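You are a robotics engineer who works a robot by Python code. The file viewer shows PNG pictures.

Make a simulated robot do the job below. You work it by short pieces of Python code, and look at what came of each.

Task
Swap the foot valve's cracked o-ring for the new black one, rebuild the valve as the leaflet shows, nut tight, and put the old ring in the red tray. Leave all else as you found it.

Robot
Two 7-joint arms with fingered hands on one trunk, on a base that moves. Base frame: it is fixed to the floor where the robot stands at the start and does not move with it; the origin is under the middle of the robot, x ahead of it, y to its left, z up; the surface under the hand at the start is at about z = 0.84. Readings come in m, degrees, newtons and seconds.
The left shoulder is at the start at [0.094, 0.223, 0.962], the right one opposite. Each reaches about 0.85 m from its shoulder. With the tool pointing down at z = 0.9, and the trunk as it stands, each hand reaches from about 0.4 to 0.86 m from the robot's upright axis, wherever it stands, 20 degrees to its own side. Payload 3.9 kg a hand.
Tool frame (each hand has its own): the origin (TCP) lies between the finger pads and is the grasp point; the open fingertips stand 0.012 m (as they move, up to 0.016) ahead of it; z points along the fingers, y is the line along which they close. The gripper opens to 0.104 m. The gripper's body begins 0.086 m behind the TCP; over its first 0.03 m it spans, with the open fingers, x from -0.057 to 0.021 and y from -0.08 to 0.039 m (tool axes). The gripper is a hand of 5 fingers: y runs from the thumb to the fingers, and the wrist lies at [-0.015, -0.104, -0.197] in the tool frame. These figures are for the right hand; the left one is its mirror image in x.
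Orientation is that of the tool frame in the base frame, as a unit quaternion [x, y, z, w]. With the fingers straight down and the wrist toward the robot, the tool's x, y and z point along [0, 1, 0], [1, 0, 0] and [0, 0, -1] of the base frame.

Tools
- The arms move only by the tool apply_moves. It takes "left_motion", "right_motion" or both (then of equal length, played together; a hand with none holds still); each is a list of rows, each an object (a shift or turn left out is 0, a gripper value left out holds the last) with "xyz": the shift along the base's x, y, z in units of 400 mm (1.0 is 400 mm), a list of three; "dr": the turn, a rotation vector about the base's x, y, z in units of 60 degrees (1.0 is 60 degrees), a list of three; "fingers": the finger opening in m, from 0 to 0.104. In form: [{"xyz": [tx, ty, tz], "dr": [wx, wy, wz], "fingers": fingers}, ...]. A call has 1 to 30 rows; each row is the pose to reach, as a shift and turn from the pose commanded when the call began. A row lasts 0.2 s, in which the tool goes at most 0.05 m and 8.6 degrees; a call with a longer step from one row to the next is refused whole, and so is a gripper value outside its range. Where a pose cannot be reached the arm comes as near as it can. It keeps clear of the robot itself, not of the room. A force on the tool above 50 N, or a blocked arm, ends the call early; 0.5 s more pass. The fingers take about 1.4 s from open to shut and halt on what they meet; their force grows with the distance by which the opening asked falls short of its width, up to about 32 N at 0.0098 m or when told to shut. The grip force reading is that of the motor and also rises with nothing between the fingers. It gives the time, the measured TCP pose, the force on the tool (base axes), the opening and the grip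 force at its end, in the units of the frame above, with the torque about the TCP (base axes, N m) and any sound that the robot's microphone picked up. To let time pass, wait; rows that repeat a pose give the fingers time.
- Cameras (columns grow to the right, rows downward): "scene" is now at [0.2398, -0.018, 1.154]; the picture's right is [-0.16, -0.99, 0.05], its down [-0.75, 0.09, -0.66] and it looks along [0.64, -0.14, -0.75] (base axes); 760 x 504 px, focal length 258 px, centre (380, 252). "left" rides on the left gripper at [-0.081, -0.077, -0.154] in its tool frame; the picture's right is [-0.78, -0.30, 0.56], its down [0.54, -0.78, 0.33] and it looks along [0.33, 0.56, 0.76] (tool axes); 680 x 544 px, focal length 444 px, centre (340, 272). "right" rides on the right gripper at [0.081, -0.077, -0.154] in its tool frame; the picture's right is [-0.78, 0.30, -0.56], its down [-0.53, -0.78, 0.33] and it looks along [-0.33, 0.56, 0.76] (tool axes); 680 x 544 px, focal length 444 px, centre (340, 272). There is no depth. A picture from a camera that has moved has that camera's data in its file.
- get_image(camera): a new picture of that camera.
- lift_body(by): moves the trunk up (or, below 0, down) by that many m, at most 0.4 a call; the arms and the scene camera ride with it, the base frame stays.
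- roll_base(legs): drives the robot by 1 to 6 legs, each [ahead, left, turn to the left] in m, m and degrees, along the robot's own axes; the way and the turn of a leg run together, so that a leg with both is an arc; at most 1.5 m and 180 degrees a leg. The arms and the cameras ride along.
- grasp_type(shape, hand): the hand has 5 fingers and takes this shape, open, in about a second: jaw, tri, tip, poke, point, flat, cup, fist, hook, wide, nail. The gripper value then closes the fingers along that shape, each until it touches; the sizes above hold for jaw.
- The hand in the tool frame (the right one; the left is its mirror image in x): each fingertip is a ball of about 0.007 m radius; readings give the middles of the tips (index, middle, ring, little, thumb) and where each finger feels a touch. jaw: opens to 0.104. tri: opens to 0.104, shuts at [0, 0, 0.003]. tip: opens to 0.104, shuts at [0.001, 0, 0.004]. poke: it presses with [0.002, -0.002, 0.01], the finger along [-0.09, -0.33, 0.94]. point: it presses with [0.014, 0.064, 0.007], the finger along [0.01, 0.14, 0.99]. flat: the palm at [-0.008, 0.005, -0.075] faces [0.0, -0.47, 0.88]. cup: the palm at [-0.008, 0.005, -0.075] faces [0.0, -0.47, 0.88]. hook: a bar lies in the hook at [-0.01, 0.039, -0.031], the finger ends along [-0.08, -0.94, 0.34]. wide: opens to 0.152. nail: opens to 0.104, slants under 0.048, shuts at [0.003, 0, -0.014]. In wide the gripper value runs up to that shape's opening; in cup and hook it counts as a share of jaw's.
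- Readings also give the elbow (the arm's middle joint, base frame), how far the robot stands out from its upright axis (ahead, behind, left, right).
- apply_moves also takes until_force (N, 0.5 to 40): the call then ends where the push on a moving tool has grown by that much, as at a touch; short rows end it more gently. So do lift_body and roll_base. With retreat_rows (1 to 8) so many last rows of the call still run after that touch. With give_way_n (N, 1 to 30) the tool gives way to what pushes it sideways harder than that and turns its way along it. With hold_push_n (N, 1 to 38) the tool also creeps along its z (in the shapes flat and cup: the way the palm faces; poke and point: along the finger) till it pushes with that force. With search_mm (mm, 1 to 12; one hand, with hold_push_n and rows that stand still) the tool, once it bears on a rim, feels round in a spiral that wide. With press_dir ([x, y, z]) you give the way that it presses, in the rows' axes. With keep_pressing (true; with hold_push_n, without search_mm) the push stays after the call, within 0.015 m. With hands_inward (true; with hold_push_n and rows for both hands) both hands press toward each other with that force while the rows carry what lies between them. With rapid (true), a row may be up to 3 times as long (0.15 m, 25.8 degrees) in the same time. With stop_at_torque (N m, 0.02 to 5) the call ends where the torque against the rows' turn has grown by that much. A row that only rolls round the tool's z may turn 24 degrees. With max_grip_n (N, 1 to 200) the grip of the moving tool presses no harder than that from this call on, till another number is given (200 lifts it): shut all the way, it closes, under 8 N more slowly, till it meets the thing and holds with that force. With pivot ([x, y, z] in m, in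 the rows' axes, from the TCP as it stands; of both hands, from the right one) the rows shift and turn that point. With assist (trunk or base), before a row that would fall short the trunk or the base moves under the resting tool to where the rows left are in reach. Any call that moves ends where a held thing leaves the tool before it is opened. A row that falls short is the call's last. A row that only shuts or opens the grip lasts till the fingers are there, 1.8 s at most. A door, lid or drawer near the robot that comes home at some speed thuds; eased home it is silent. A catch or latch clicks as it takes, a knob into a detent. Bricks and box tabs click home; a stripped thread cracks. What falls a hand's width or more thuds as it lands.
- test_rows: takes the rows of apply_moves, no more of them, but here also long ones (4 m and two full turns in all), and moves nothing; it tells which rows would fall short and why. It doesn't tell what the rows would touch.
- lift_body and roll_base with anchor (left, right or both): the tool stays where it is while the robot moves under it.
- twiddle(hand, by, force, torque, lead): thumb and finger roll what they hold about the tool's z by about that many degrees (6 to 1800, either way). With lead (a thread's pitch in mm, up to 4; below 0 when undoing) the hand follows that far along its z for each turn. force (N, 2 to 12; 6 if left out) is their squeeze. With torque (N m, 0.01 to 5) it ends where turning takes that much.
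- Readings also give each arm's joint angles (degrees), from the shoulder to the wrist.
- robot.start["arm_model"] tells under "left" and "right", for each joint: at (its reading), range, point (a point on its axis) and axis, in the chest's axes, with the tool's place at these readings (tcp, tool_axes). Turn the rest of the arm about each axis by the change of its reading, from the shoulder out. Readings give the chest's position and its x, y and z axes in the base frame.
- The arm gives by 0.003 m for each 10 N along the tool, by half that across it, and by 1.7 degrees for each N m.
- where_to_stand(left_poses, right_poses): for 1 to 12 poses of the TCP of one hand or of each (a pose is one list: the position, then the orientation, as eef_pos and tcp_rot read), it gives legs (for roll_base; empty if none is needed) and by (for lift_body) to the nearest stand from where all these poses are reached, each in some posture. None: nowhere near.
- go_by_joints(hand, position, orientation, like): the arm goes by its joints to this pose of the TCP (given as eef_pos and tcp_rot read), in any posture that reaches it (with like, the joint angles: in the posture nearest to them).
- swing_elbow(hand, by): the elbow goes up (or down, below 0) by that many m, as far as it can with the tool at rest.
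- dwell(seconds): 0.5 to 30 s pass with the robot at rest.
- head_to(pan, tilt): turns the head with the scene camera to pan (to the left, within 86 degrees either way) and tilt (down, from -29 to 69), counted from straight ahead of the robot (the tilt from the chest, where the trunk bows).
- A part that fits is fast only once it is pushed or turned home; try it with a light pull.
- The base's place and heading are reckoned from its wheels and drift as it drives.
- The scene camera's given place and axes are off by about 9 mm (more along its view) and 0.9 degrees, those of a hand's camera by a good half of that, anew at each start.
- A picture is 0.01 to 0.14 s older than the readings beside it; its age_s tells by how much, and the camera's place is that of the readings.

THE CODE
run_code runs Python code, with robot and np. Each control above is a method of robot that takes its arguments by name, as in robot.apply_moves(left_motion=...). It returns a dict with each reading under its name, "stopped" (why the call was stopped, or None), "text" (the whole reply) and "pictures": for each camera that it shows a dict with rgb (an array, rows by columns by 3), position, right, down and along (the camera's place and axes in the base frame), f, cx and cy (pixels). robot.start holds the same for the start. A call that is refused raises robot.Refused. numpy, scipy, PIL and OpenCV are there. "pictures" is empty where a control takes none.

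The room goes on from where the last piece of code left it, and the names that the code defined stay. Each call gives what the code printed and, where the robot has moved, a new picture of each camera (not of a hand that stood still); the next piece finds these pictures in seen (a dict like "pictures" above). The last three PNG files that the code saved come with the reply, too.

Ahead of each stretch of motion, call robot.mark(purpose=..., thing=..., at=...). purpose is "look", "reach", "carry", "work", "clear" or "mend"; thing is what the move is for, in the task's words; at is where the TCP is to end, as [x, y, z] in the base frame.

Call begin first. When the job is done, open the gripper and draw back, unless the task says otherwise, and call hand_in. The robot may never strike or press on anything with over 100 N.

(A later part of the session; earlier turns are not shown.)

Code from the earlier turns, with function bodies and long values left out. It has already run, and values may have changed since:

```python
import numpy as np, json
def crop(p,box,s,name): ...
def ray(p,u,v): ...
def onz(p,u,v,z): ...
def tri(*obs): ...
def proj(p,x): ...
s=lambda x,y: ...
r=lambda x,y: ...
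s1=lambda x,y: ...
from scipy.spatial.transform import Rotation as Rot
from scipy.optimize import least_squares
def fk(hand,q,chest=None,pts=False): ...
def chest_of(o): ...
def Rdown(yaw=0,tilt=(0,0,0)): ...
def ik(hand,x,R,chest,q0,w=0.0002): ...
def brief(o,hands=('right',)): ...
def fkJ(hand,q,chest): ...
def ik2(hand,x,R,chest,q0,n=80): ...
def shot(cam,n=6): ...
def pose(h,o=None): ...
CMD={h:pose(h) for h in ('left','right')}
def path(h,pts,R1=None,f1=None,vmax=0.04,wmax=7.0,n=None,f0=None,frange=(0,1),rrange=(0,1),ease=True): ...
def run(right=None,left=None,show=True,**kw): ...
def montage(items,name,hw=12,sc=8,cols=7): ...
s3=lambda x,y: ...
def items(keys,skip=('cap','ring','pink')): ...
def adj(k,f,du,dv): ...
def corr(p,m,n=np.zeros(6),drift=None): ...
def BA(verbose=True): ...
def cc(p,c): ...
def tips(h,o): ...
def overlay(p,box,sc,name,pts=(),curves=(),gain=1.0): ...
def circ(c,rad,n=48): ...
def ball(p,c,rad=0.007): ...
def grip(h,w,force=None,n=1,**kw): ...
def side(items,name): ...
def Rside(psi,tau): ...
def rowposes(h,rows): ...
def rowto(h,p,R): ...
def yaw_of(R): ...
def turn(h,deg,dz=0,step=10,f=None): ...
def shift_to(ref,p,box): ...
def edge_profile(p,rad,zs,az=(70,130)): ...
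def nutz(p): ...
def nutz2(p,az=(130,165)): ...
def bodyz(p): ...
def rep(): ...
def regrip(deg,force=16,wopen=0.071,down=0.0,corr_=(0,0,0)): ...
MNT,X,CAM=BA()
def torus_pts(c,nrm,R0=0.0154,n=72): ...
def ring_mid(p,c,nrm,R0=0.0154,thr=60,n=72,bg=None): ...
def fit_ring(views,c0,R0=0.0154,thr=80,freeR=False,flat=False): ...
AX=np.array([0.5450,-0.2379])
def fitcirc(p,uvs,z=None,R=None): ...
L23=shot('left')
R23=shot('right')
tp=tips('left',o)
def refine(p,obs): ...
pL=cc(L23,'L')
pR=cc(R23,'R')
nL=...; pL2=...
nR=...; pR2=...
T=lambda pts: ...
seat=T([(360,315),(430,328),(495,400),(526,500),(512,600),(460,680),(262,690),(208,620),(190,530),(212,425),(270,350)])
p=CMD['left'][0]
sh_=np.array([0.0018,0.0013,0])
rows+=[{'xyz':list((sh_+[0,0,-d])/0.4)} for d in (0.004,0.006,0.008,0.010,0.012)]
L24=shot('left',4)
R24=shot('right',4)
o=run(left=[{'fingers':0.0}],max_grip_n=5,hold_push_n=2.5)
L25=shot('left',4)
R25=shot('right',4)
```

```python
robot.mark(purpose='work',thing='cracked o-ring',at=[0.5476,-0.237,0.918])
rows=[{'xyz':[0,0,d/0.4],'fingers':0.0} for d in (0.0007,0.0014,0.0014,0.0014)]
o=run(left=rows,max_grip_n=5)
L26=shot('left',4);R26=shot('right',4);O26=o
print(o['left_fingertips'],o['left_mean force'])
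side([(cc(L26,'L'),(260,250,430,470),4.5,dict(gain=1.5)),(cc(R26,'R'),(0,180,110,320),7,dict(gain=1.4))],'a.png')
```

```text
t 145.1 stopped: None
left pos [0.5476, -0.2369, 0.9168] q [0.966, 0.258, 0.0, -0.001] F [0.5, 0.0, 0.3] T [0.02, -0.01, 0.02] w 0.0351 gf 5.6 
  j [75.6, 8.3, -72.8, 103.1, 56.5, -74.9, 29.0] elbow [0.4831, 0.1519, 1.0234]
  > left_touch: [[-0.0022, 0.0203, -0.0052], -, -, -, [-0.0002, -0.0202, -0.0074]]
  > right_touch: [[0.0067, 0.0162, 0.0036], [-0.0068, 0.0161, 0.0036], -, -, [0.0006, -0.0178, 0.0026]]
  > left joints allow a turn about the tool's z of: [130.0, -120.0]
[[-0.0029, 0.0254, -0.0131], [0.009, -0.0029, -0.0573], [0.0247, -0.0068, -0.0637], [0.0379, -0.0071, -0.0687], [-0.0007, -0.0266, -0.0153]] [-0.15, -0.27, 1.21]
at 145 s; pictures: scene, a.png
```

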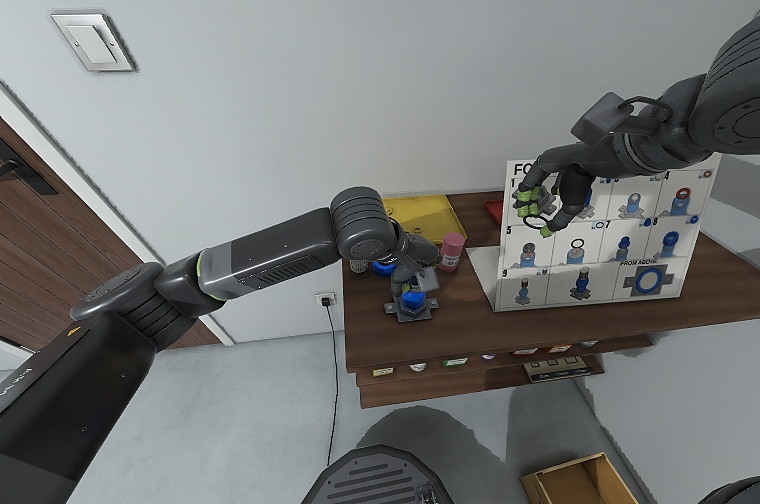

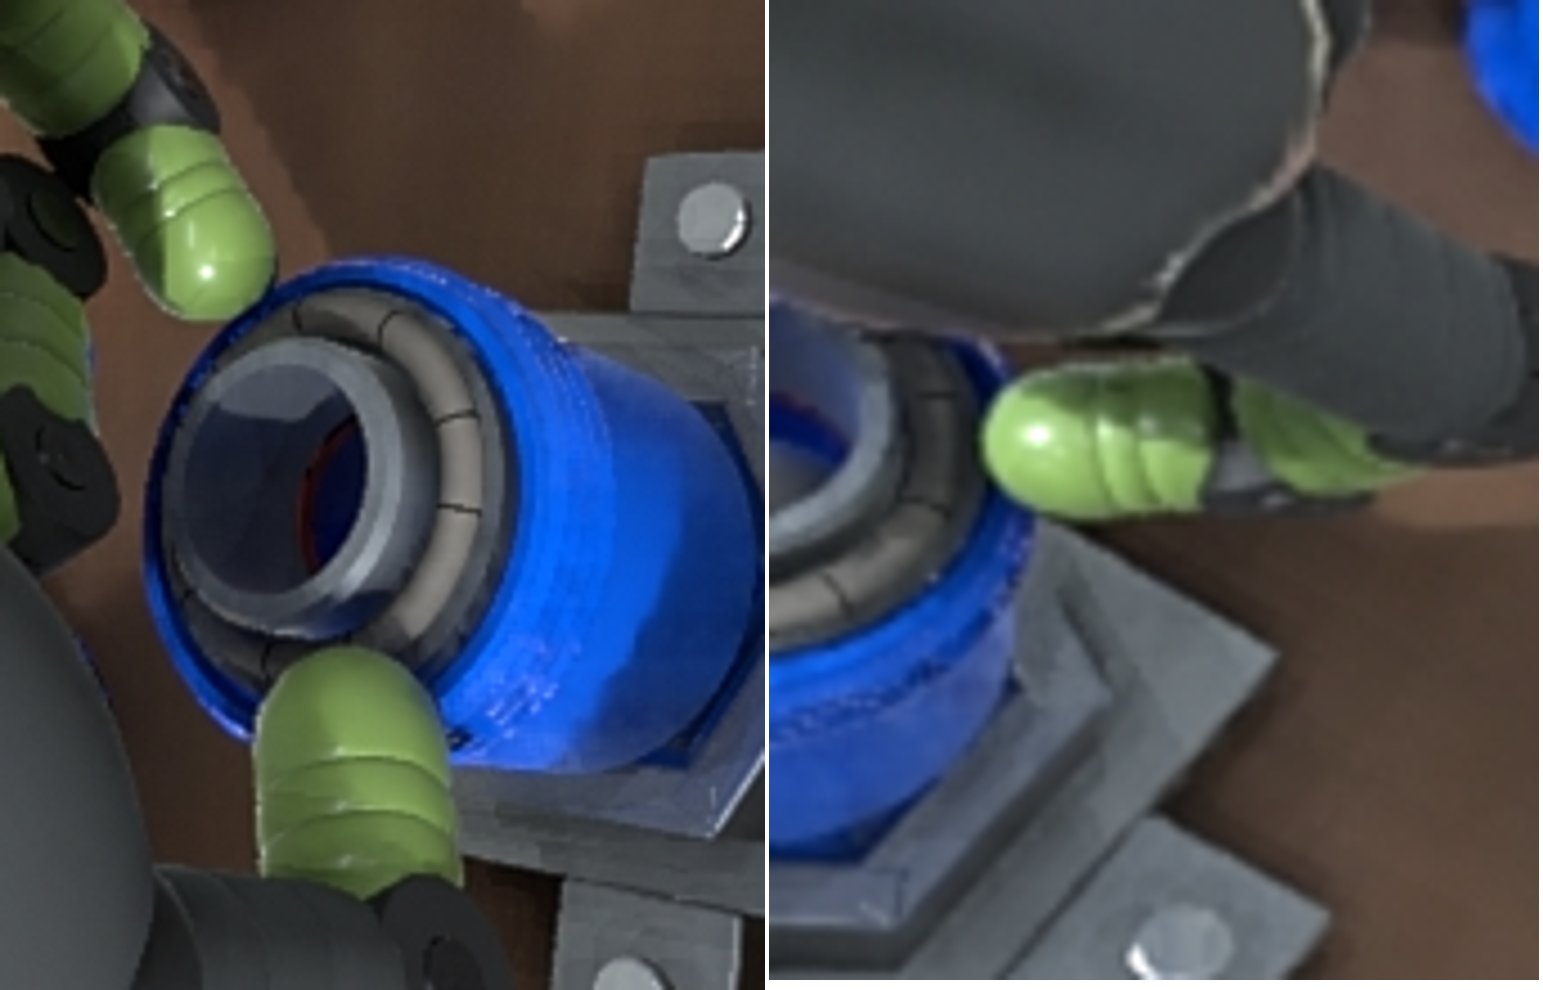

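```python
rows=[{'xyz':[0,0,d/0.4],'fingers':0.0} for d in (0.0008,0.0016,0.0016,0.0016)]
o=run(left=rows,max_grip_n=5)
L27=shot('left',4);R27=shot('right',4);O27=o
print(o['left_fingertips'],o['left_mean force'])
side([(cc(L27,'L'),(260,250,430,470),4.5,dict(gain=1.5)),(cc(R27,'R'),(0,180,110,320),7,dict(gain=1.4))],'a.png')
```

```text
t 146.2 stopped: stopped in row 4 (left hand): the held thing left the tool; the commanded pose is now the measured one
left pos [0.5476, -0.2366, 0.9174] q [0.966, 0.258, 0.0, -0.001] F [0.2, 0.6, -0.1] T [-0.02, 0.01, 0.05] w 0.0344 gf 4.7 
  j [75.7, 8.3, -72.8, 103.1, 56.6, -75.0, 29.0] elbow [0.4862, 0.1532, 1.0295]
  > left_touch: [[-0.0032, 0.0212, -0.007], -, -, -, [0.0004, -0.0198, -0.0073]]
  > right_touch: [[0.0074, 0.0161, 0.0032], [-0.0063, 0.0165, 0.0037], -, -, [0.0011, -0.0192, 0.0024]]
  > left joints allow a turn about the tool's z of: [130.0, -120.0]
  > stopped in row 4 (left hand): the held thing left the tool; the commanded pose is now the measured one
[[-0.0029, 0.0254, -0.0131], [0.009, -0.0029, -0.0573], [0.0244, -0.0048, -0.0645], [0.0379, -0.0071, -0.0687], [-0.0011, -0.0261, -0.0136]] [-1.13, 0.25, -0.31]
at 147 s; pictures: scene, a.png
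```

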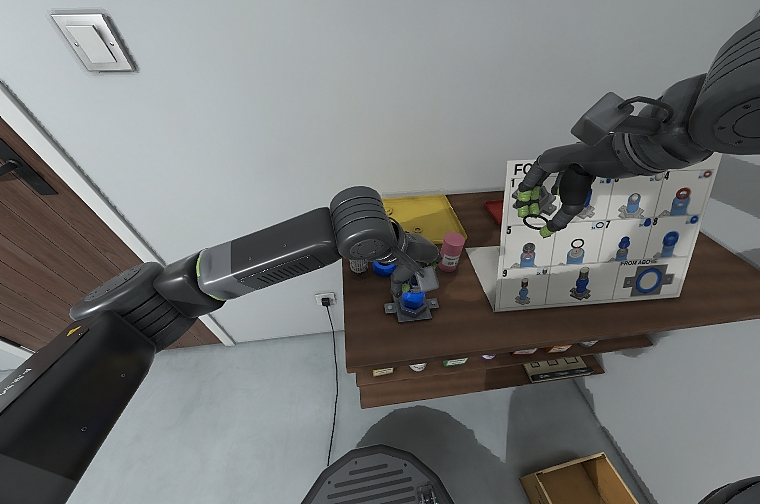

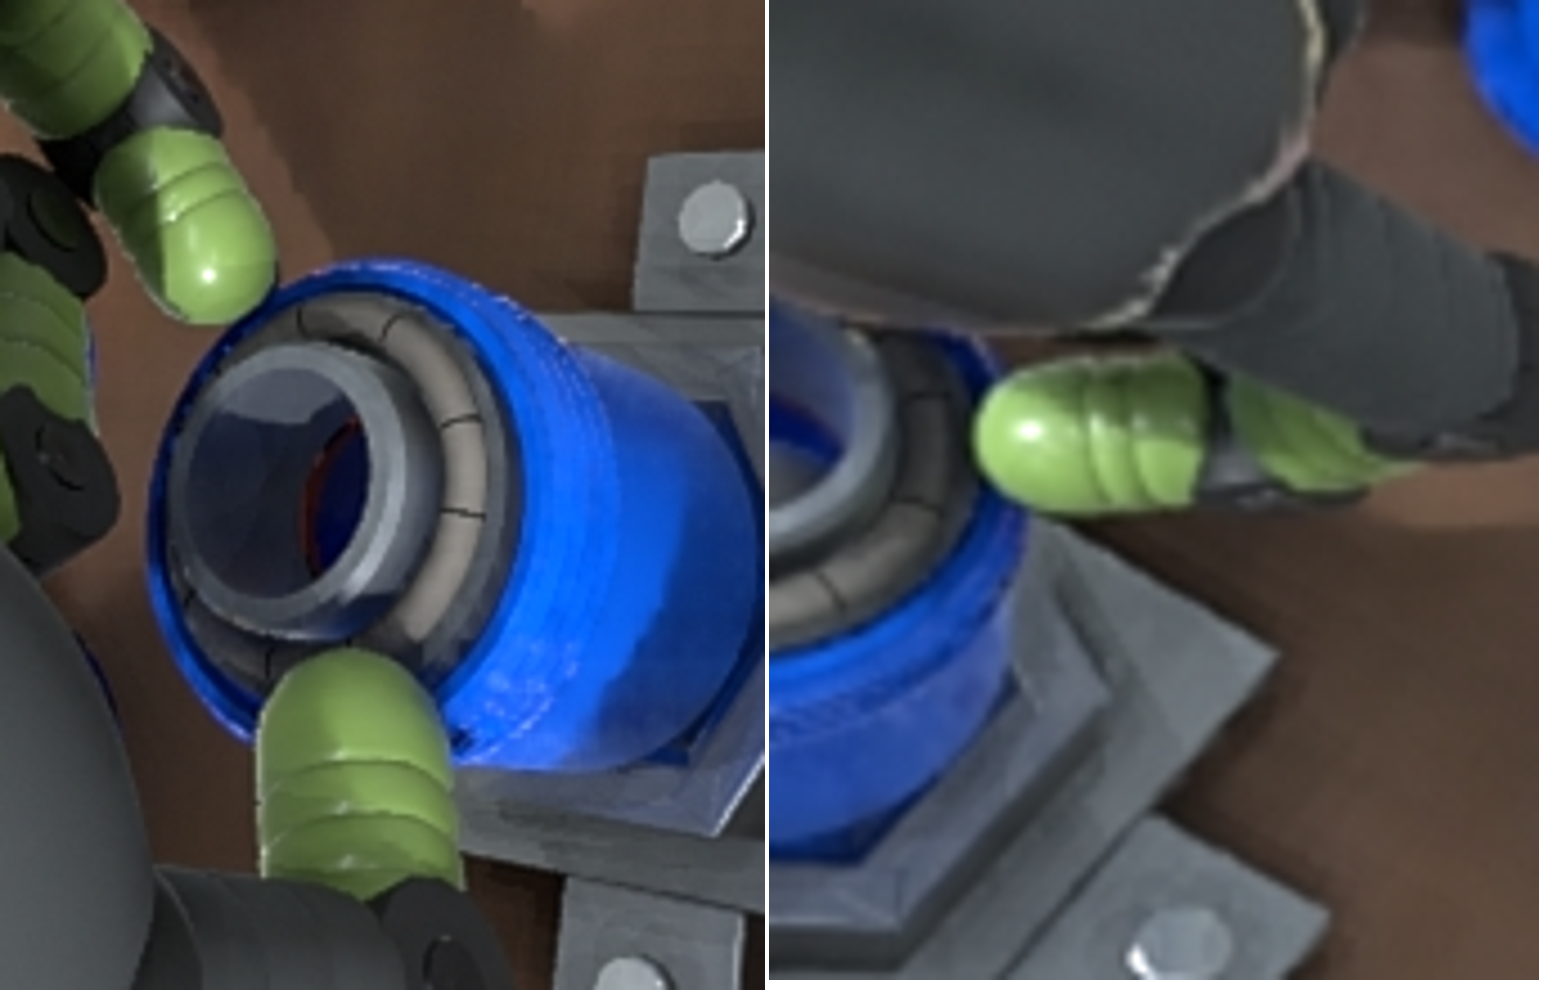

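```python
rows=[{'xyz':[0,0,d/0.4],'fingers':0.0} for d in (0.0007,0.0013,0.0013,0.0013)]
o=run(left=rows,max_grip_n=5)
L28=shot('left',4);R28=shot('right',4);O28=o
print(o['left_fingertips'],o.get('left_mean force'))
side([(cc(L28,'L'),(260,250,430,470),4.5,dict(gain=1.5)),(cc(R28,'R'),(0,180,110,320),7,dict(gain=1.4))],'a.png')
```

```text
t 149.8 stopped: None
left pos [0.5462, -0.2375, 0.9189] q [0.966, 0.258, 0.0, -0.001] F [0.2, 0.2, 0.7] T [0.02, 0.0, -0.01] w 0.0301 gf 5.4 
  j [75.8, 8.4, -72.6, 103.3, 56.7, -75.1, 29.0] elbow [0.4839, 0.1524, 1.0287]
  > left_touch: [[-0.0026, 0.018, -0.0067], -, -, -, [-0.0024, -0.0177, -0.0081]]
  > right_touch: [[0.0066, 0.0161, 0.0037], [-0.0075, 0.016, 0.0036], -, -, [-0.0004, -0.0179, 0.003]]
  > left joints allow a turn about the tool's z of: [130.0, -120.0]
[[-0.002, 0.0224, -0.0133], [0.009, -0.0029, -0.0573], [0.0244, -0.0048, -0.0645], [0.0379, -0.0071, -0.0687], [-0.0019, -0.0222, -0.0153]] [-0.16, -0.14, 1.12]
at 150 s; pictures: scene, left, a.png
```

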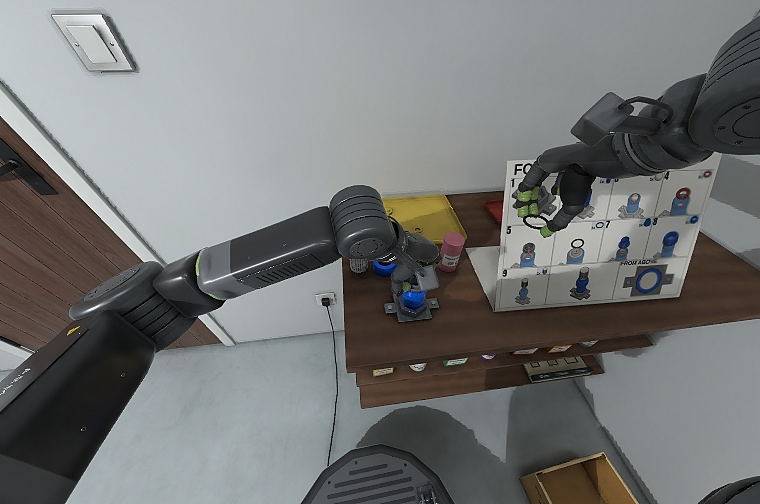

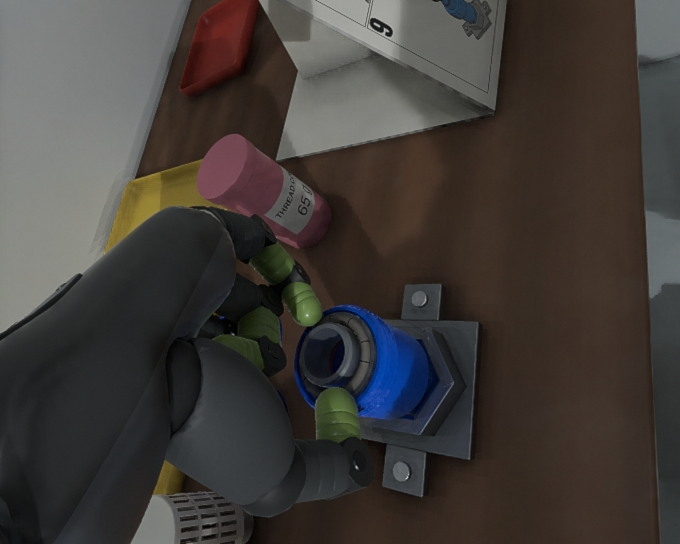

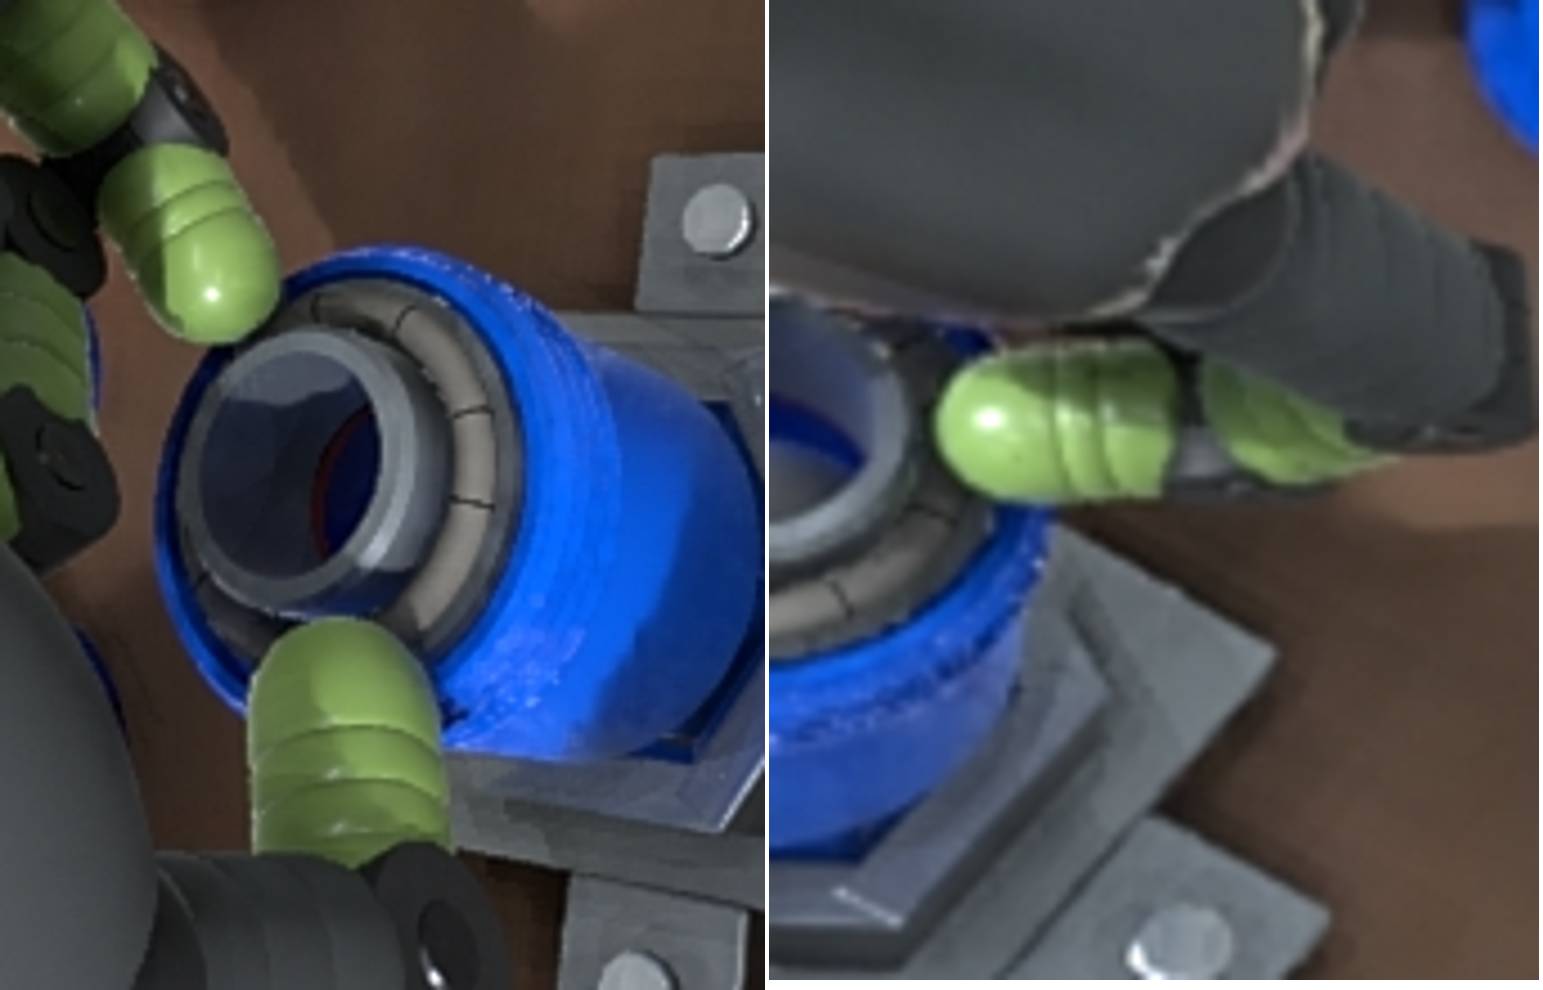

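```python
robot.mark(purpose='carry',thing='cracked o-ring',at=[0.546,-0.2375,0.935])
rows=[{'xyz':[0,0,d/0.4],'fingers':0.0} for d in (0.002,0.005,0.008,0.012,0.016)]
o=run(left=rows,max_grip_n=5)
L29=shot('left',4);R29=shot('right',4);O29=o
print(o['left_fingertips'])
side([(cc(L29,'L'),(260,250,430,470),4.5,dict(gain=1.5)),(cc(R29,'R'),(0,180,110,320),7,dict(gain=1.4))],'a.png')
```

```text
t 151.1 stopped: None
left pos [0.5469, -0.2365, 0.9359] q [0.966, 0.258, 0.002, -0.001] F [-0.2, 0.5, 0.4] T [0.01, 0.04, 0.02] w 0.03 gf 5.6 
  j [77.2, 8.1, -71.4, 103.4, 58.2, -76.5, 29.1] elbow [0.4846, 0.1508, 1.0403]
  > left_touch: [[-0.0038, 0.0181, -0.0078], -, -, -, [-0.0026, -0.0184, -0.0062]]
  > right_touch: [[0.0067, 0.0166, 0.0032], [-0.0062, 0.0153, 0.004], -, -, [0.0002, -0.0175, 0.0034]]
  > left joints allow a turn about the tool's z of: [130.0, -120.0]
[[-0.002, 0.0224, -0.0133], [0.009, -0.0029, -0.0573], [0.0244, -0.0048, -0.0645], [0.0379, -0.0071, -0.0687], [-0.0019, -0.0222, -0.0153]]
at 151 s; pictures: scene, left, a.png
```

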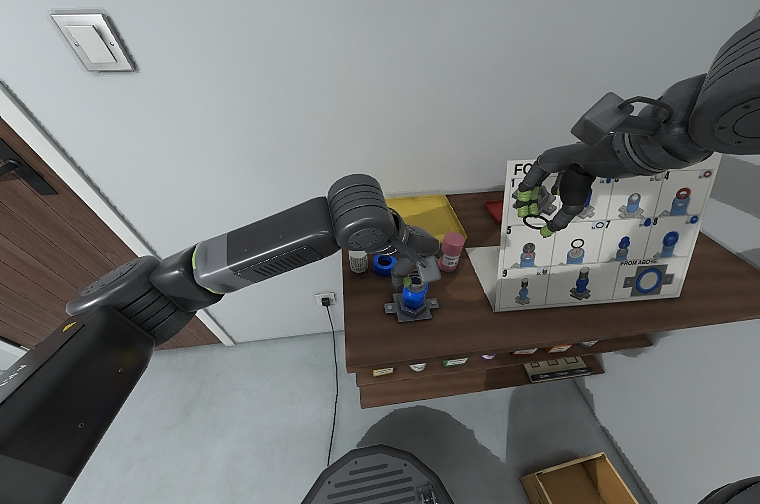

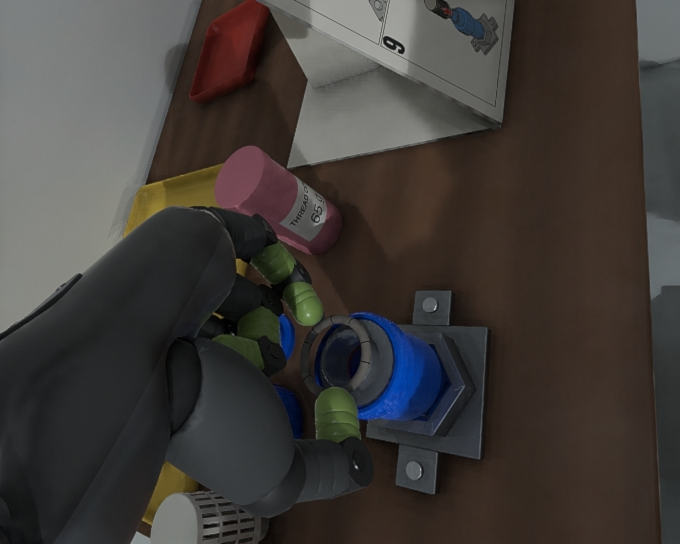

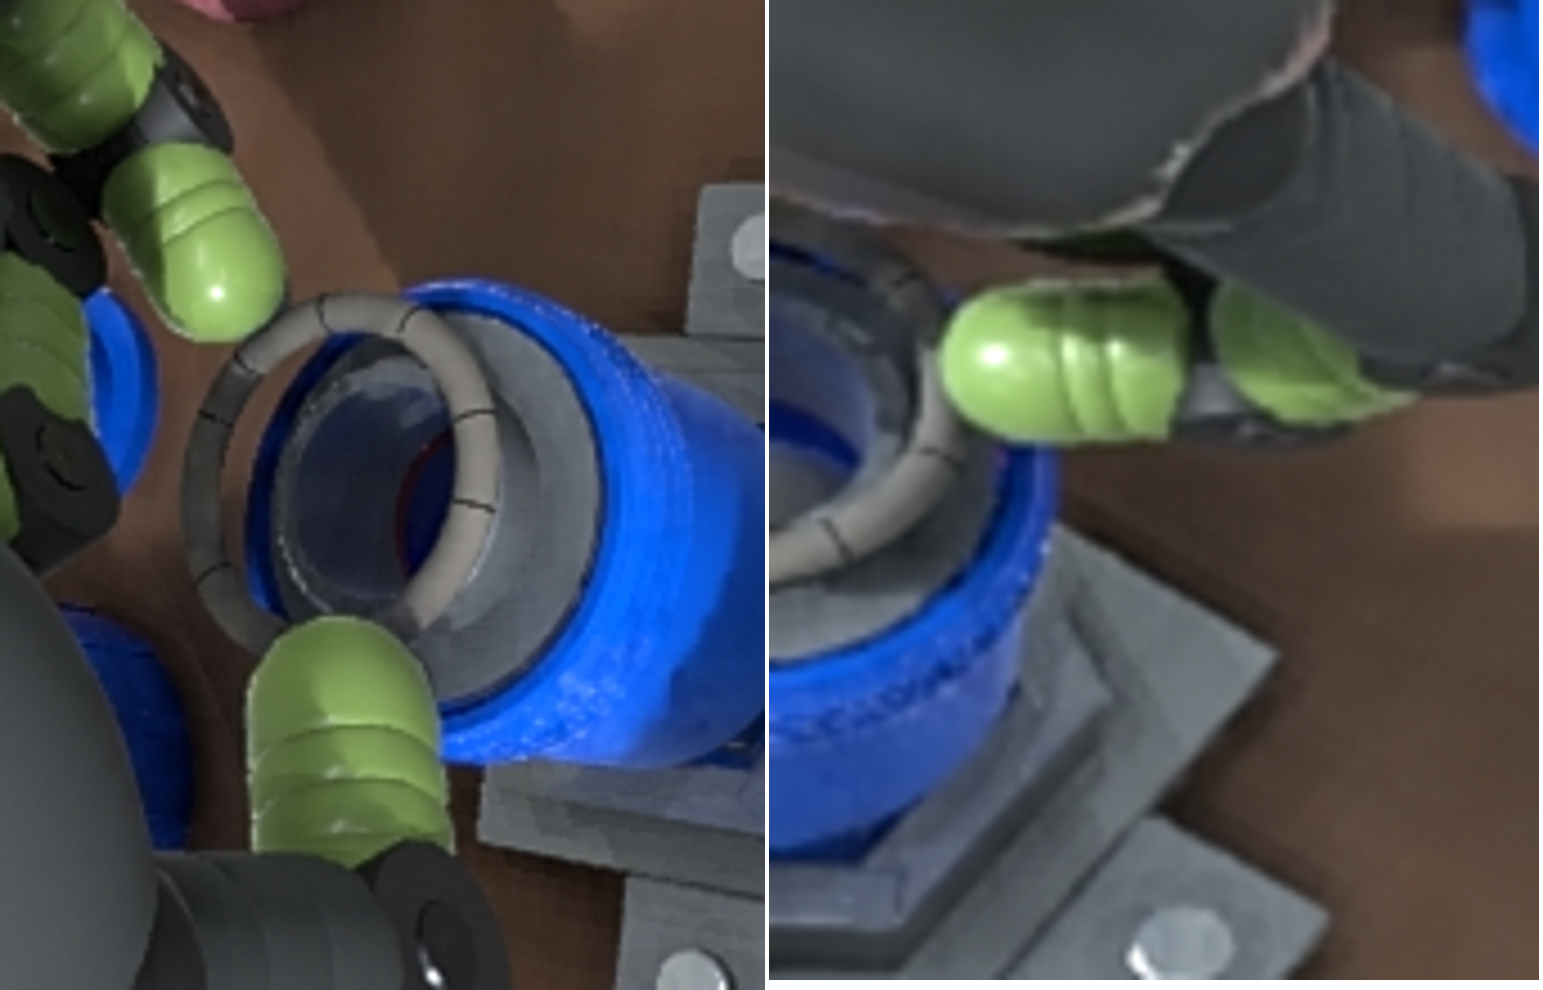

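```python
CMD['left']=pose('left');CMD['right']=pose('right')
RLw=Rdown(-75)@Rot.from_euler('x',-20,degrees=True).as_matrix();WL=np.array([0.52,0.06,1.01])
p=CMD['left'][0]
rowsL=path('left',[p+[0,0.003,0.025],[0.54,-0.15,0.995],WL],RLw,n=13,rrange=(0.2,1))
rowsR=[{'xyz':[0,0,0]}]*6+path('right',[[0.535,-0.29,1.03],[0.547,-0.242,0.98],[0.548,-0.239,0.953]],Rdown(0),n=11)
rowsL+=[rowsL[-1]]*(len(rowsR)-len(rowsL))
print(robot.test_rows(right_motion=rowsR,left_motion=rowsL)['text'])
robot.mark(purpose='carry',thing='new black o-ring',at=[0.548,-0.239,0.934])
o=run(right=rowsR,left=rowsL)
R30=shot('right');L30=shot('left');S30=shot('scene');O30=o
cv=[circ([*AX,0.9323],0.0104,36),circ([*AX,0.924],0.0197,36)]
u,v=proj(cc(L30,'L'),[*AX,0.935]).astype(int)
side([(cc(R30,'R'),(225,290,385,450),5.5,dict(curves=cv,gain=1.3)),(cc(L30,'L'),(u-45,v-45,u+45,v+45),9.5,dict(curves=cv,gain=1.5))],'a.png');print(u,v)
```

```text
every row is in reach
left fingertips at the last pose, as now bent (base frame): [[0.522, 0.043, 1.03], [0.523, 0.083, 1.061], [0.537, 0.091, 1.067], [0.548, 0.097, 1.071], [0.511, 0.084, 1.015]]
right fingertips at the last pose, as now bent (base frame): [[0.569, -0.23, 0.949], [0.569, -0.247, 0.949], [0.543, -0.263, 1.017], [0.541, -0.275, 1.022], [0.524, -0.239, 0.95]]
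t 155.8 stopped: None
right pos [0.5481, -0.2397, 0.9519] q [0.708, 0.706, 0.0, -0.002] F [0.6, -0.7, 0.8] T [0.0, 0.03, 0.0] w 0.03 gf 5.4 
  j [125.8, 43.7, -119.4, 135.3, -117.6, 70.5, -82.2] elbow [0.3922, -0.5357, 1.2501]
left pos [0.5202, 0.0573, 1.0074] q [0.976, 0.129, 0.019, 0.176] F [0.3, -0.1, -0.3] T [-0.03, -0.01, -0.02] w 0.0298 gf 4.7 
  j [52.5, 66.3, -34.2, 123.5, 111.3, -60.4, -28.4] elbow [0.289, 0.4161, 1.0454]
  > left_touch: [[-0.0032, 0.0183, -0.0071], -, -, -, [-0.0022, -0.0188, -0.0068]]
  > right_touch: [[0.0073, 0.0163, 0.0041], [-0.0058, 0.0165, 0.0033], -, -, [0.0008, -0.0185, 0.0031]]
  > left joints allow a turn about the tool's z of: [170.0, -70.0]
  > right joints allow a turn about the tool's z of: [290.0, -50.0]
399 142
at 156 s; pictures: scene, right, left, a.png
```

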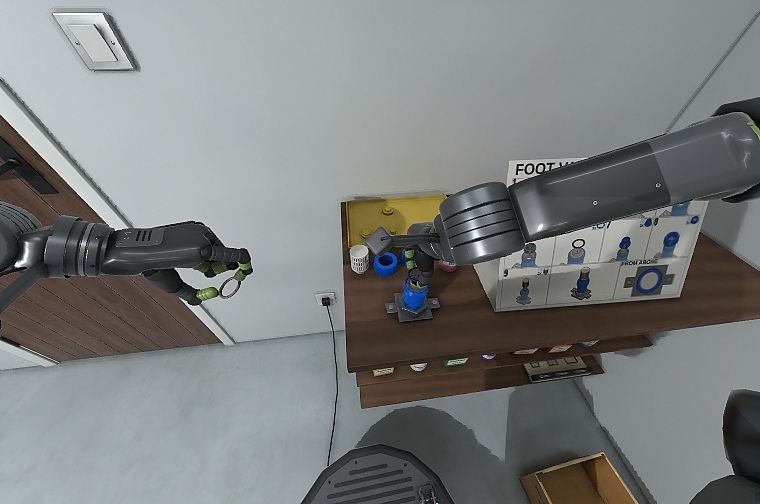

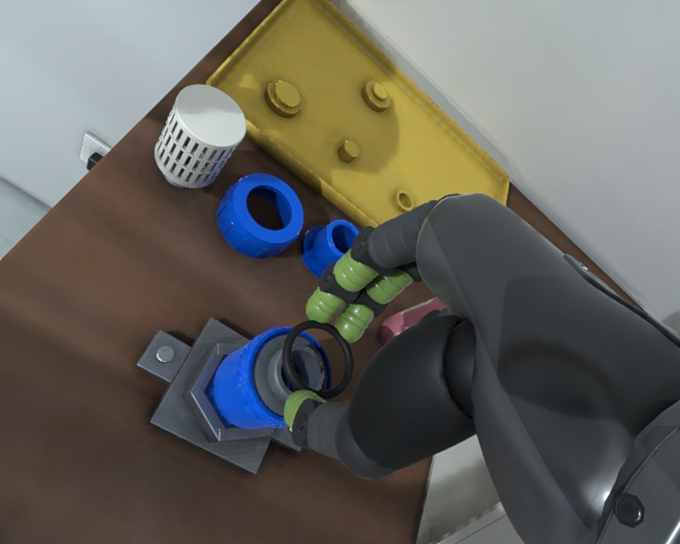

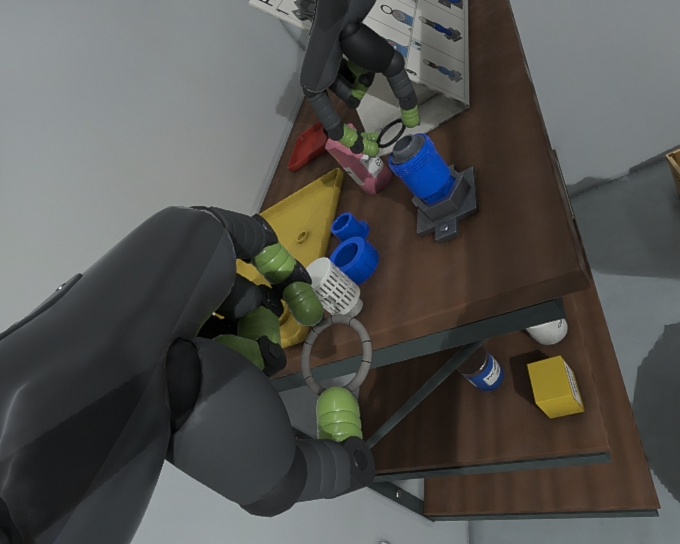

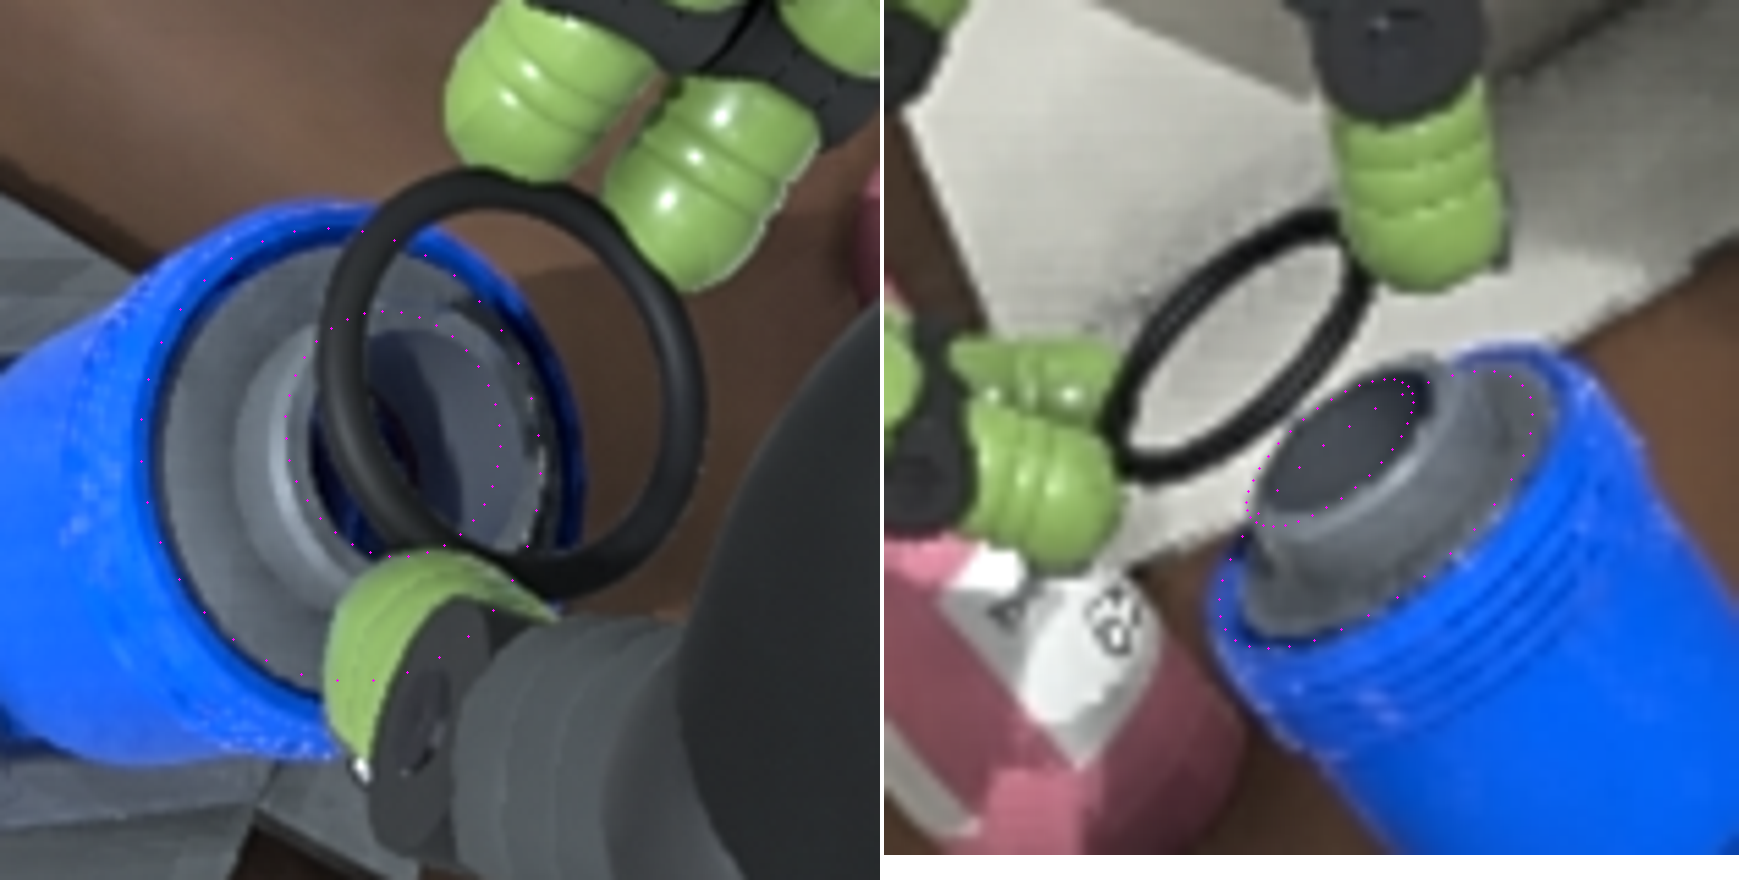

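```python
pR=cc(R30,'R');pL=cc(L30,'L')
ringc=tri((pR,225+513/5.5,290+385/5.5),(pL,354+356/9.5,97+346/9.5))
boss=tri((pR,225+417/5.5,290+452/5.5),(pL,354+463/9.5,97+442/9.5))
print(ringc,boss,ringc[0]-boss[0])
p,R=pose('right');print('ring in tool',R.T@(ringc[0]-p))
x,e,n_=fit_ring([pR,pL],ringc[0],R0=0.0156,thr=75);print(x,e,n_)
print('boss on z',onz(pR,225+417/5.5,290+452/5.5,0.9323),'flange',onz(pR,225+358/5.5,290+470/5.5,0.924))
```

```text
(array([ 0.5468, -0.2398,  0.9472]), [0.0005386002311633983, 0.0005386002311632317]) (array([ 0.5444, -0.2411,  0.9308]), [0.0005108047477866141, 0.0005108047477865791]) [0.0024 0.0013 0.0165]
ring in tool [-0.0001 -0.0013  0.0047]
[ 0.547  -0.2383  0.948   0.0323  0.0587  0.0156] 0.9237514208873375 [13, 54]
boss on z [ 0.5444 -0.2404  0.9323] flange [ 0.5436 -0.2394  0.924 ]
at 156 s; pictures: none, as the robot has not moved
```

```python
p=CMD['right'][0]
o=run(right=path('right',[p+[-0.0018,-0.0015,-0.006],p+[-0.0018,-0.0015,-0.012]],n=4),until_force=3)
R31=shot('right');L31=shot('left');O31=o
side([(cc(R31,'R'),(235,290,385,440),5.5,dict(gain=1.3)),(cc(L31,'L'),(354,97,444,187),9.5,dict(gain=1.5))],'a.png')
```

```text
t 156.9 stopped: None
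right pos [0.5452, -0.24, 0.9411] q [0.708, 0.706, 0.001, -0.001] F [0.1, -0.3, 0.5] T [0.01, 0.0, 0.01] w 0.03 gf 4.6 
  j [124.2, 43.7, -120.1, 135.8, -120.2, 70.6, -80.8] elbow [0.3974, -0.5376, 1.2451]
  > left_touch: [[-0.003, 0.0186, -0.0079], -, -, -, [-0.0029, -0.018, -0.0069]]
  > right_touch: [[0.007, 0.0161, 0.0036], [-0.0061, 0.0155, 0.0043], -, -, [0.0008, -0.0177, 0.0029]]
  > right joints allow a turn about the tool's z of: [290.0, -50.0]
at 157 s; pictures: scene, right, a.png
```

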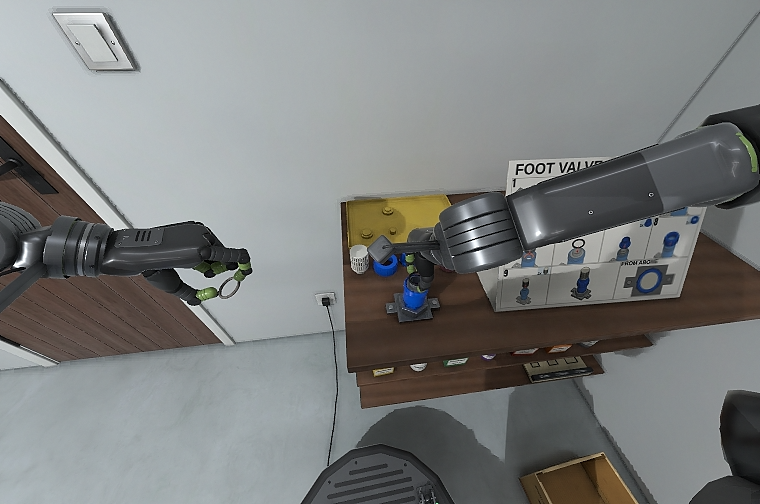

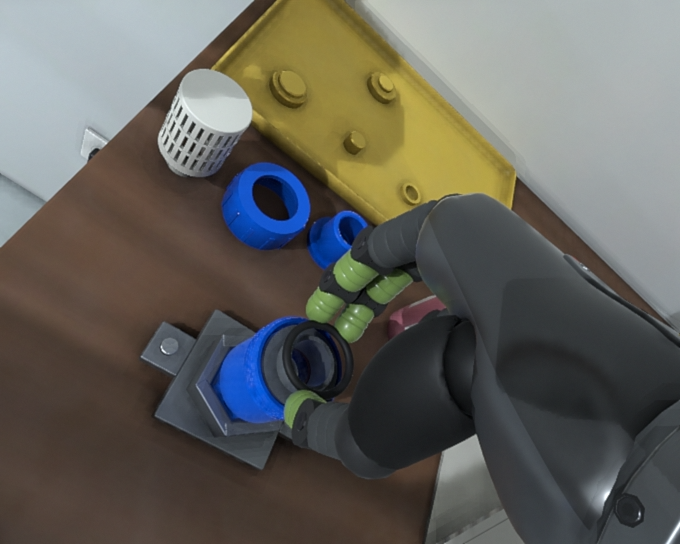

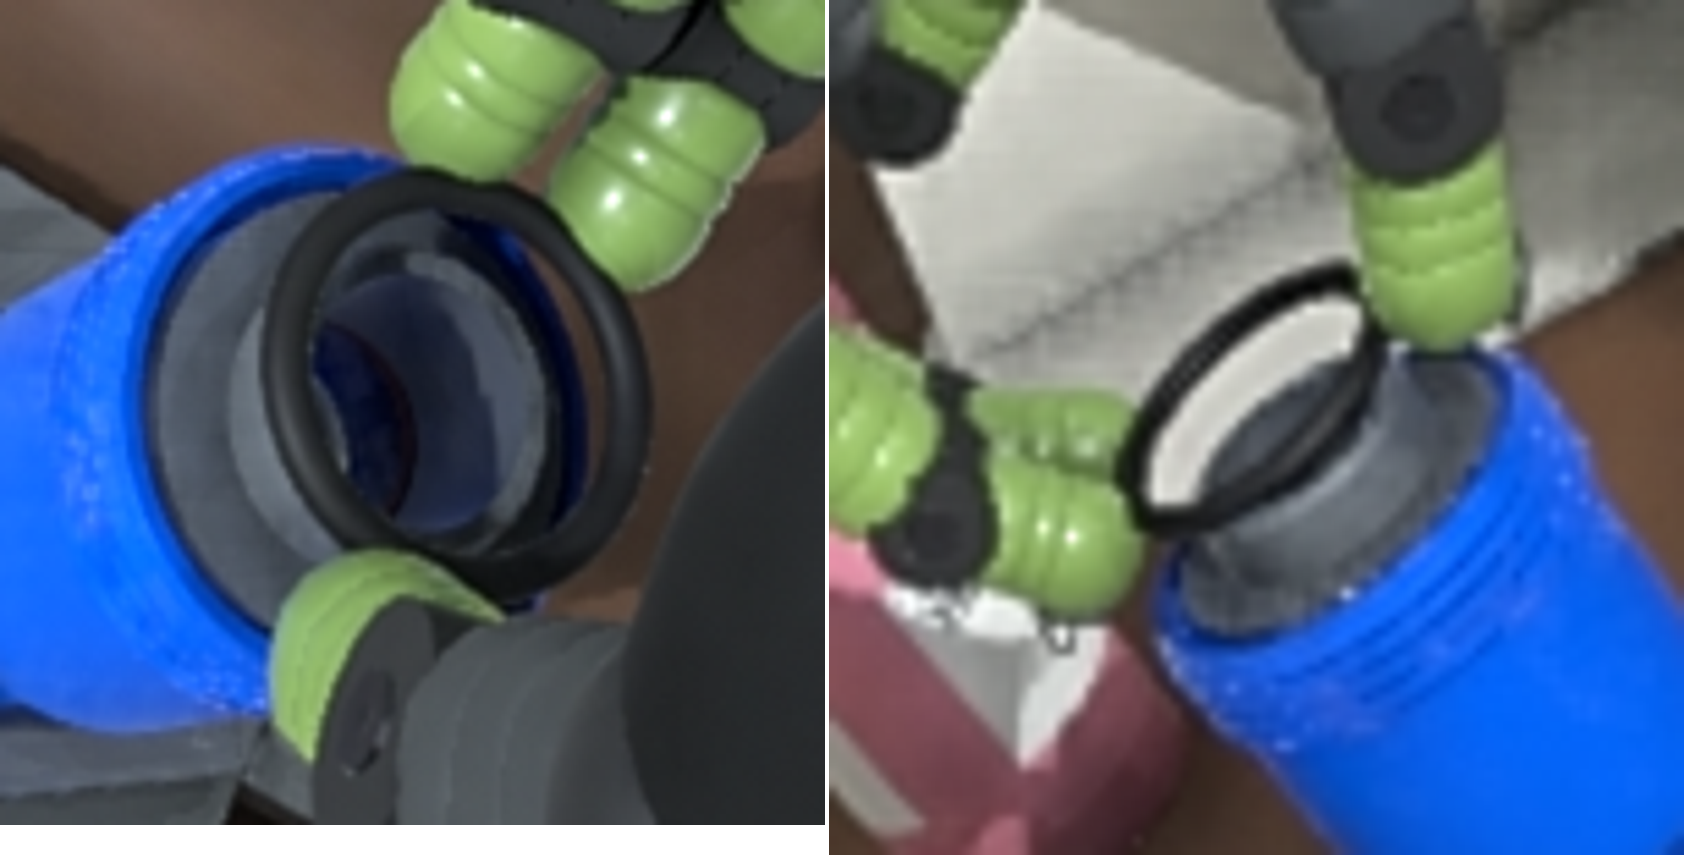

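```python
pR=cc(R31,'R');pL=cc(L31,'L')
ringc=tri((pR,235+458/5.5,290+385/5.5),(pL,354+427/9.5,97+398/9.5))
boss=tri((pR,235+407/5.5,290+402/5.5),(pL,354+463/9.5,97+442/9.5))
print(ringc,boss,ringc[0]-boss[0])
for dz in (0.004,0.005,0.006,0.007): print(dz,onz(pR,235+458/5.5,290+385/5.5,0.9323+dz)-onz(pR,235+407/5.5,290+402/5.5,0.9323))
```

```text
(array([ 0.5439, -0.2362,  0.9411]), [0.0004175828164429053, 0.00041758281644288487]) (array([ 0.5432, -0.2352,  0.9351]), [0.0005314941595003861, 0.0005314941595005814]) [ 0.0007 -0.001   0.006 ]
0.004 [ 0.0017 -0.0019  0.004 ]
0.005 [ 0.0013 -0.0015  0.005 ]
0.006 [ 0.0008 -0.001   0.006 ]
0.007 [ 0.0004 -0.0005  0.007 ]
at 157 s; pictures: none, as the robot has not moved
```

```python
robot.mark(purpose='work',thing='new black o-ring',at=[0.5446,-0.2392,0.933])
d=np.array([-0.0006,0.0008,0])
rows=[{'xyz':list((d+[0,0,-z])/0.4)} for z in (0.0015,0.003,0.0045,0.006,0.0075,0.009,0.0105)]
o=run(right=rows,until_force=2.5)
R32=shot('right');L32=shot('left');O32=o
side([(cc(R32,'R'),(235,290,385,440),5.5,dict(gain=1.3)),(cc(L32,'L'),(354,97,444,187),9.5,dict(gain=1.5))],'a.png')
```

```text
t 158.6 stopped: stopped in row 6 (right hand): the force on the tool changed by as much as was asked; the commanded pose now lies on the row's line, as far along as the tool got
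right pos [0.5454, -0.2392, 0.9351] q [0.708, 0.706, 0.0, 0.0] F [0.3, 0.6, 1.3] T [-0.03, -0.03, -0.03] w 0.0301 gf 5.0 
  j [123.3, 43.5, -120.4, 136.0, -121.5, 70.7, -80.1] elbow [0.3983, -0.5368, 1.2402]
  > left_touch: [[-0.0029, 0.0175, -0.0069], -, -, -, [-0.0039, -0.0182, -0.0074]]
  > right_touch: [[0.0073, 0.0157, 0.0042], [-0.0063, 0.0156, 0.0049], -, -, [0.0003, -0.0192, 0.003]]
  > right joints allow a turn about the tool's z of: [290.0, -50.0]
  > stopped in row 6 (right hand): the force on the tool changed by as much as was asked; the commanded pose now lies on the row's line, as far along as the tool got
at 159 s; pictures: scene, right, a.png
```

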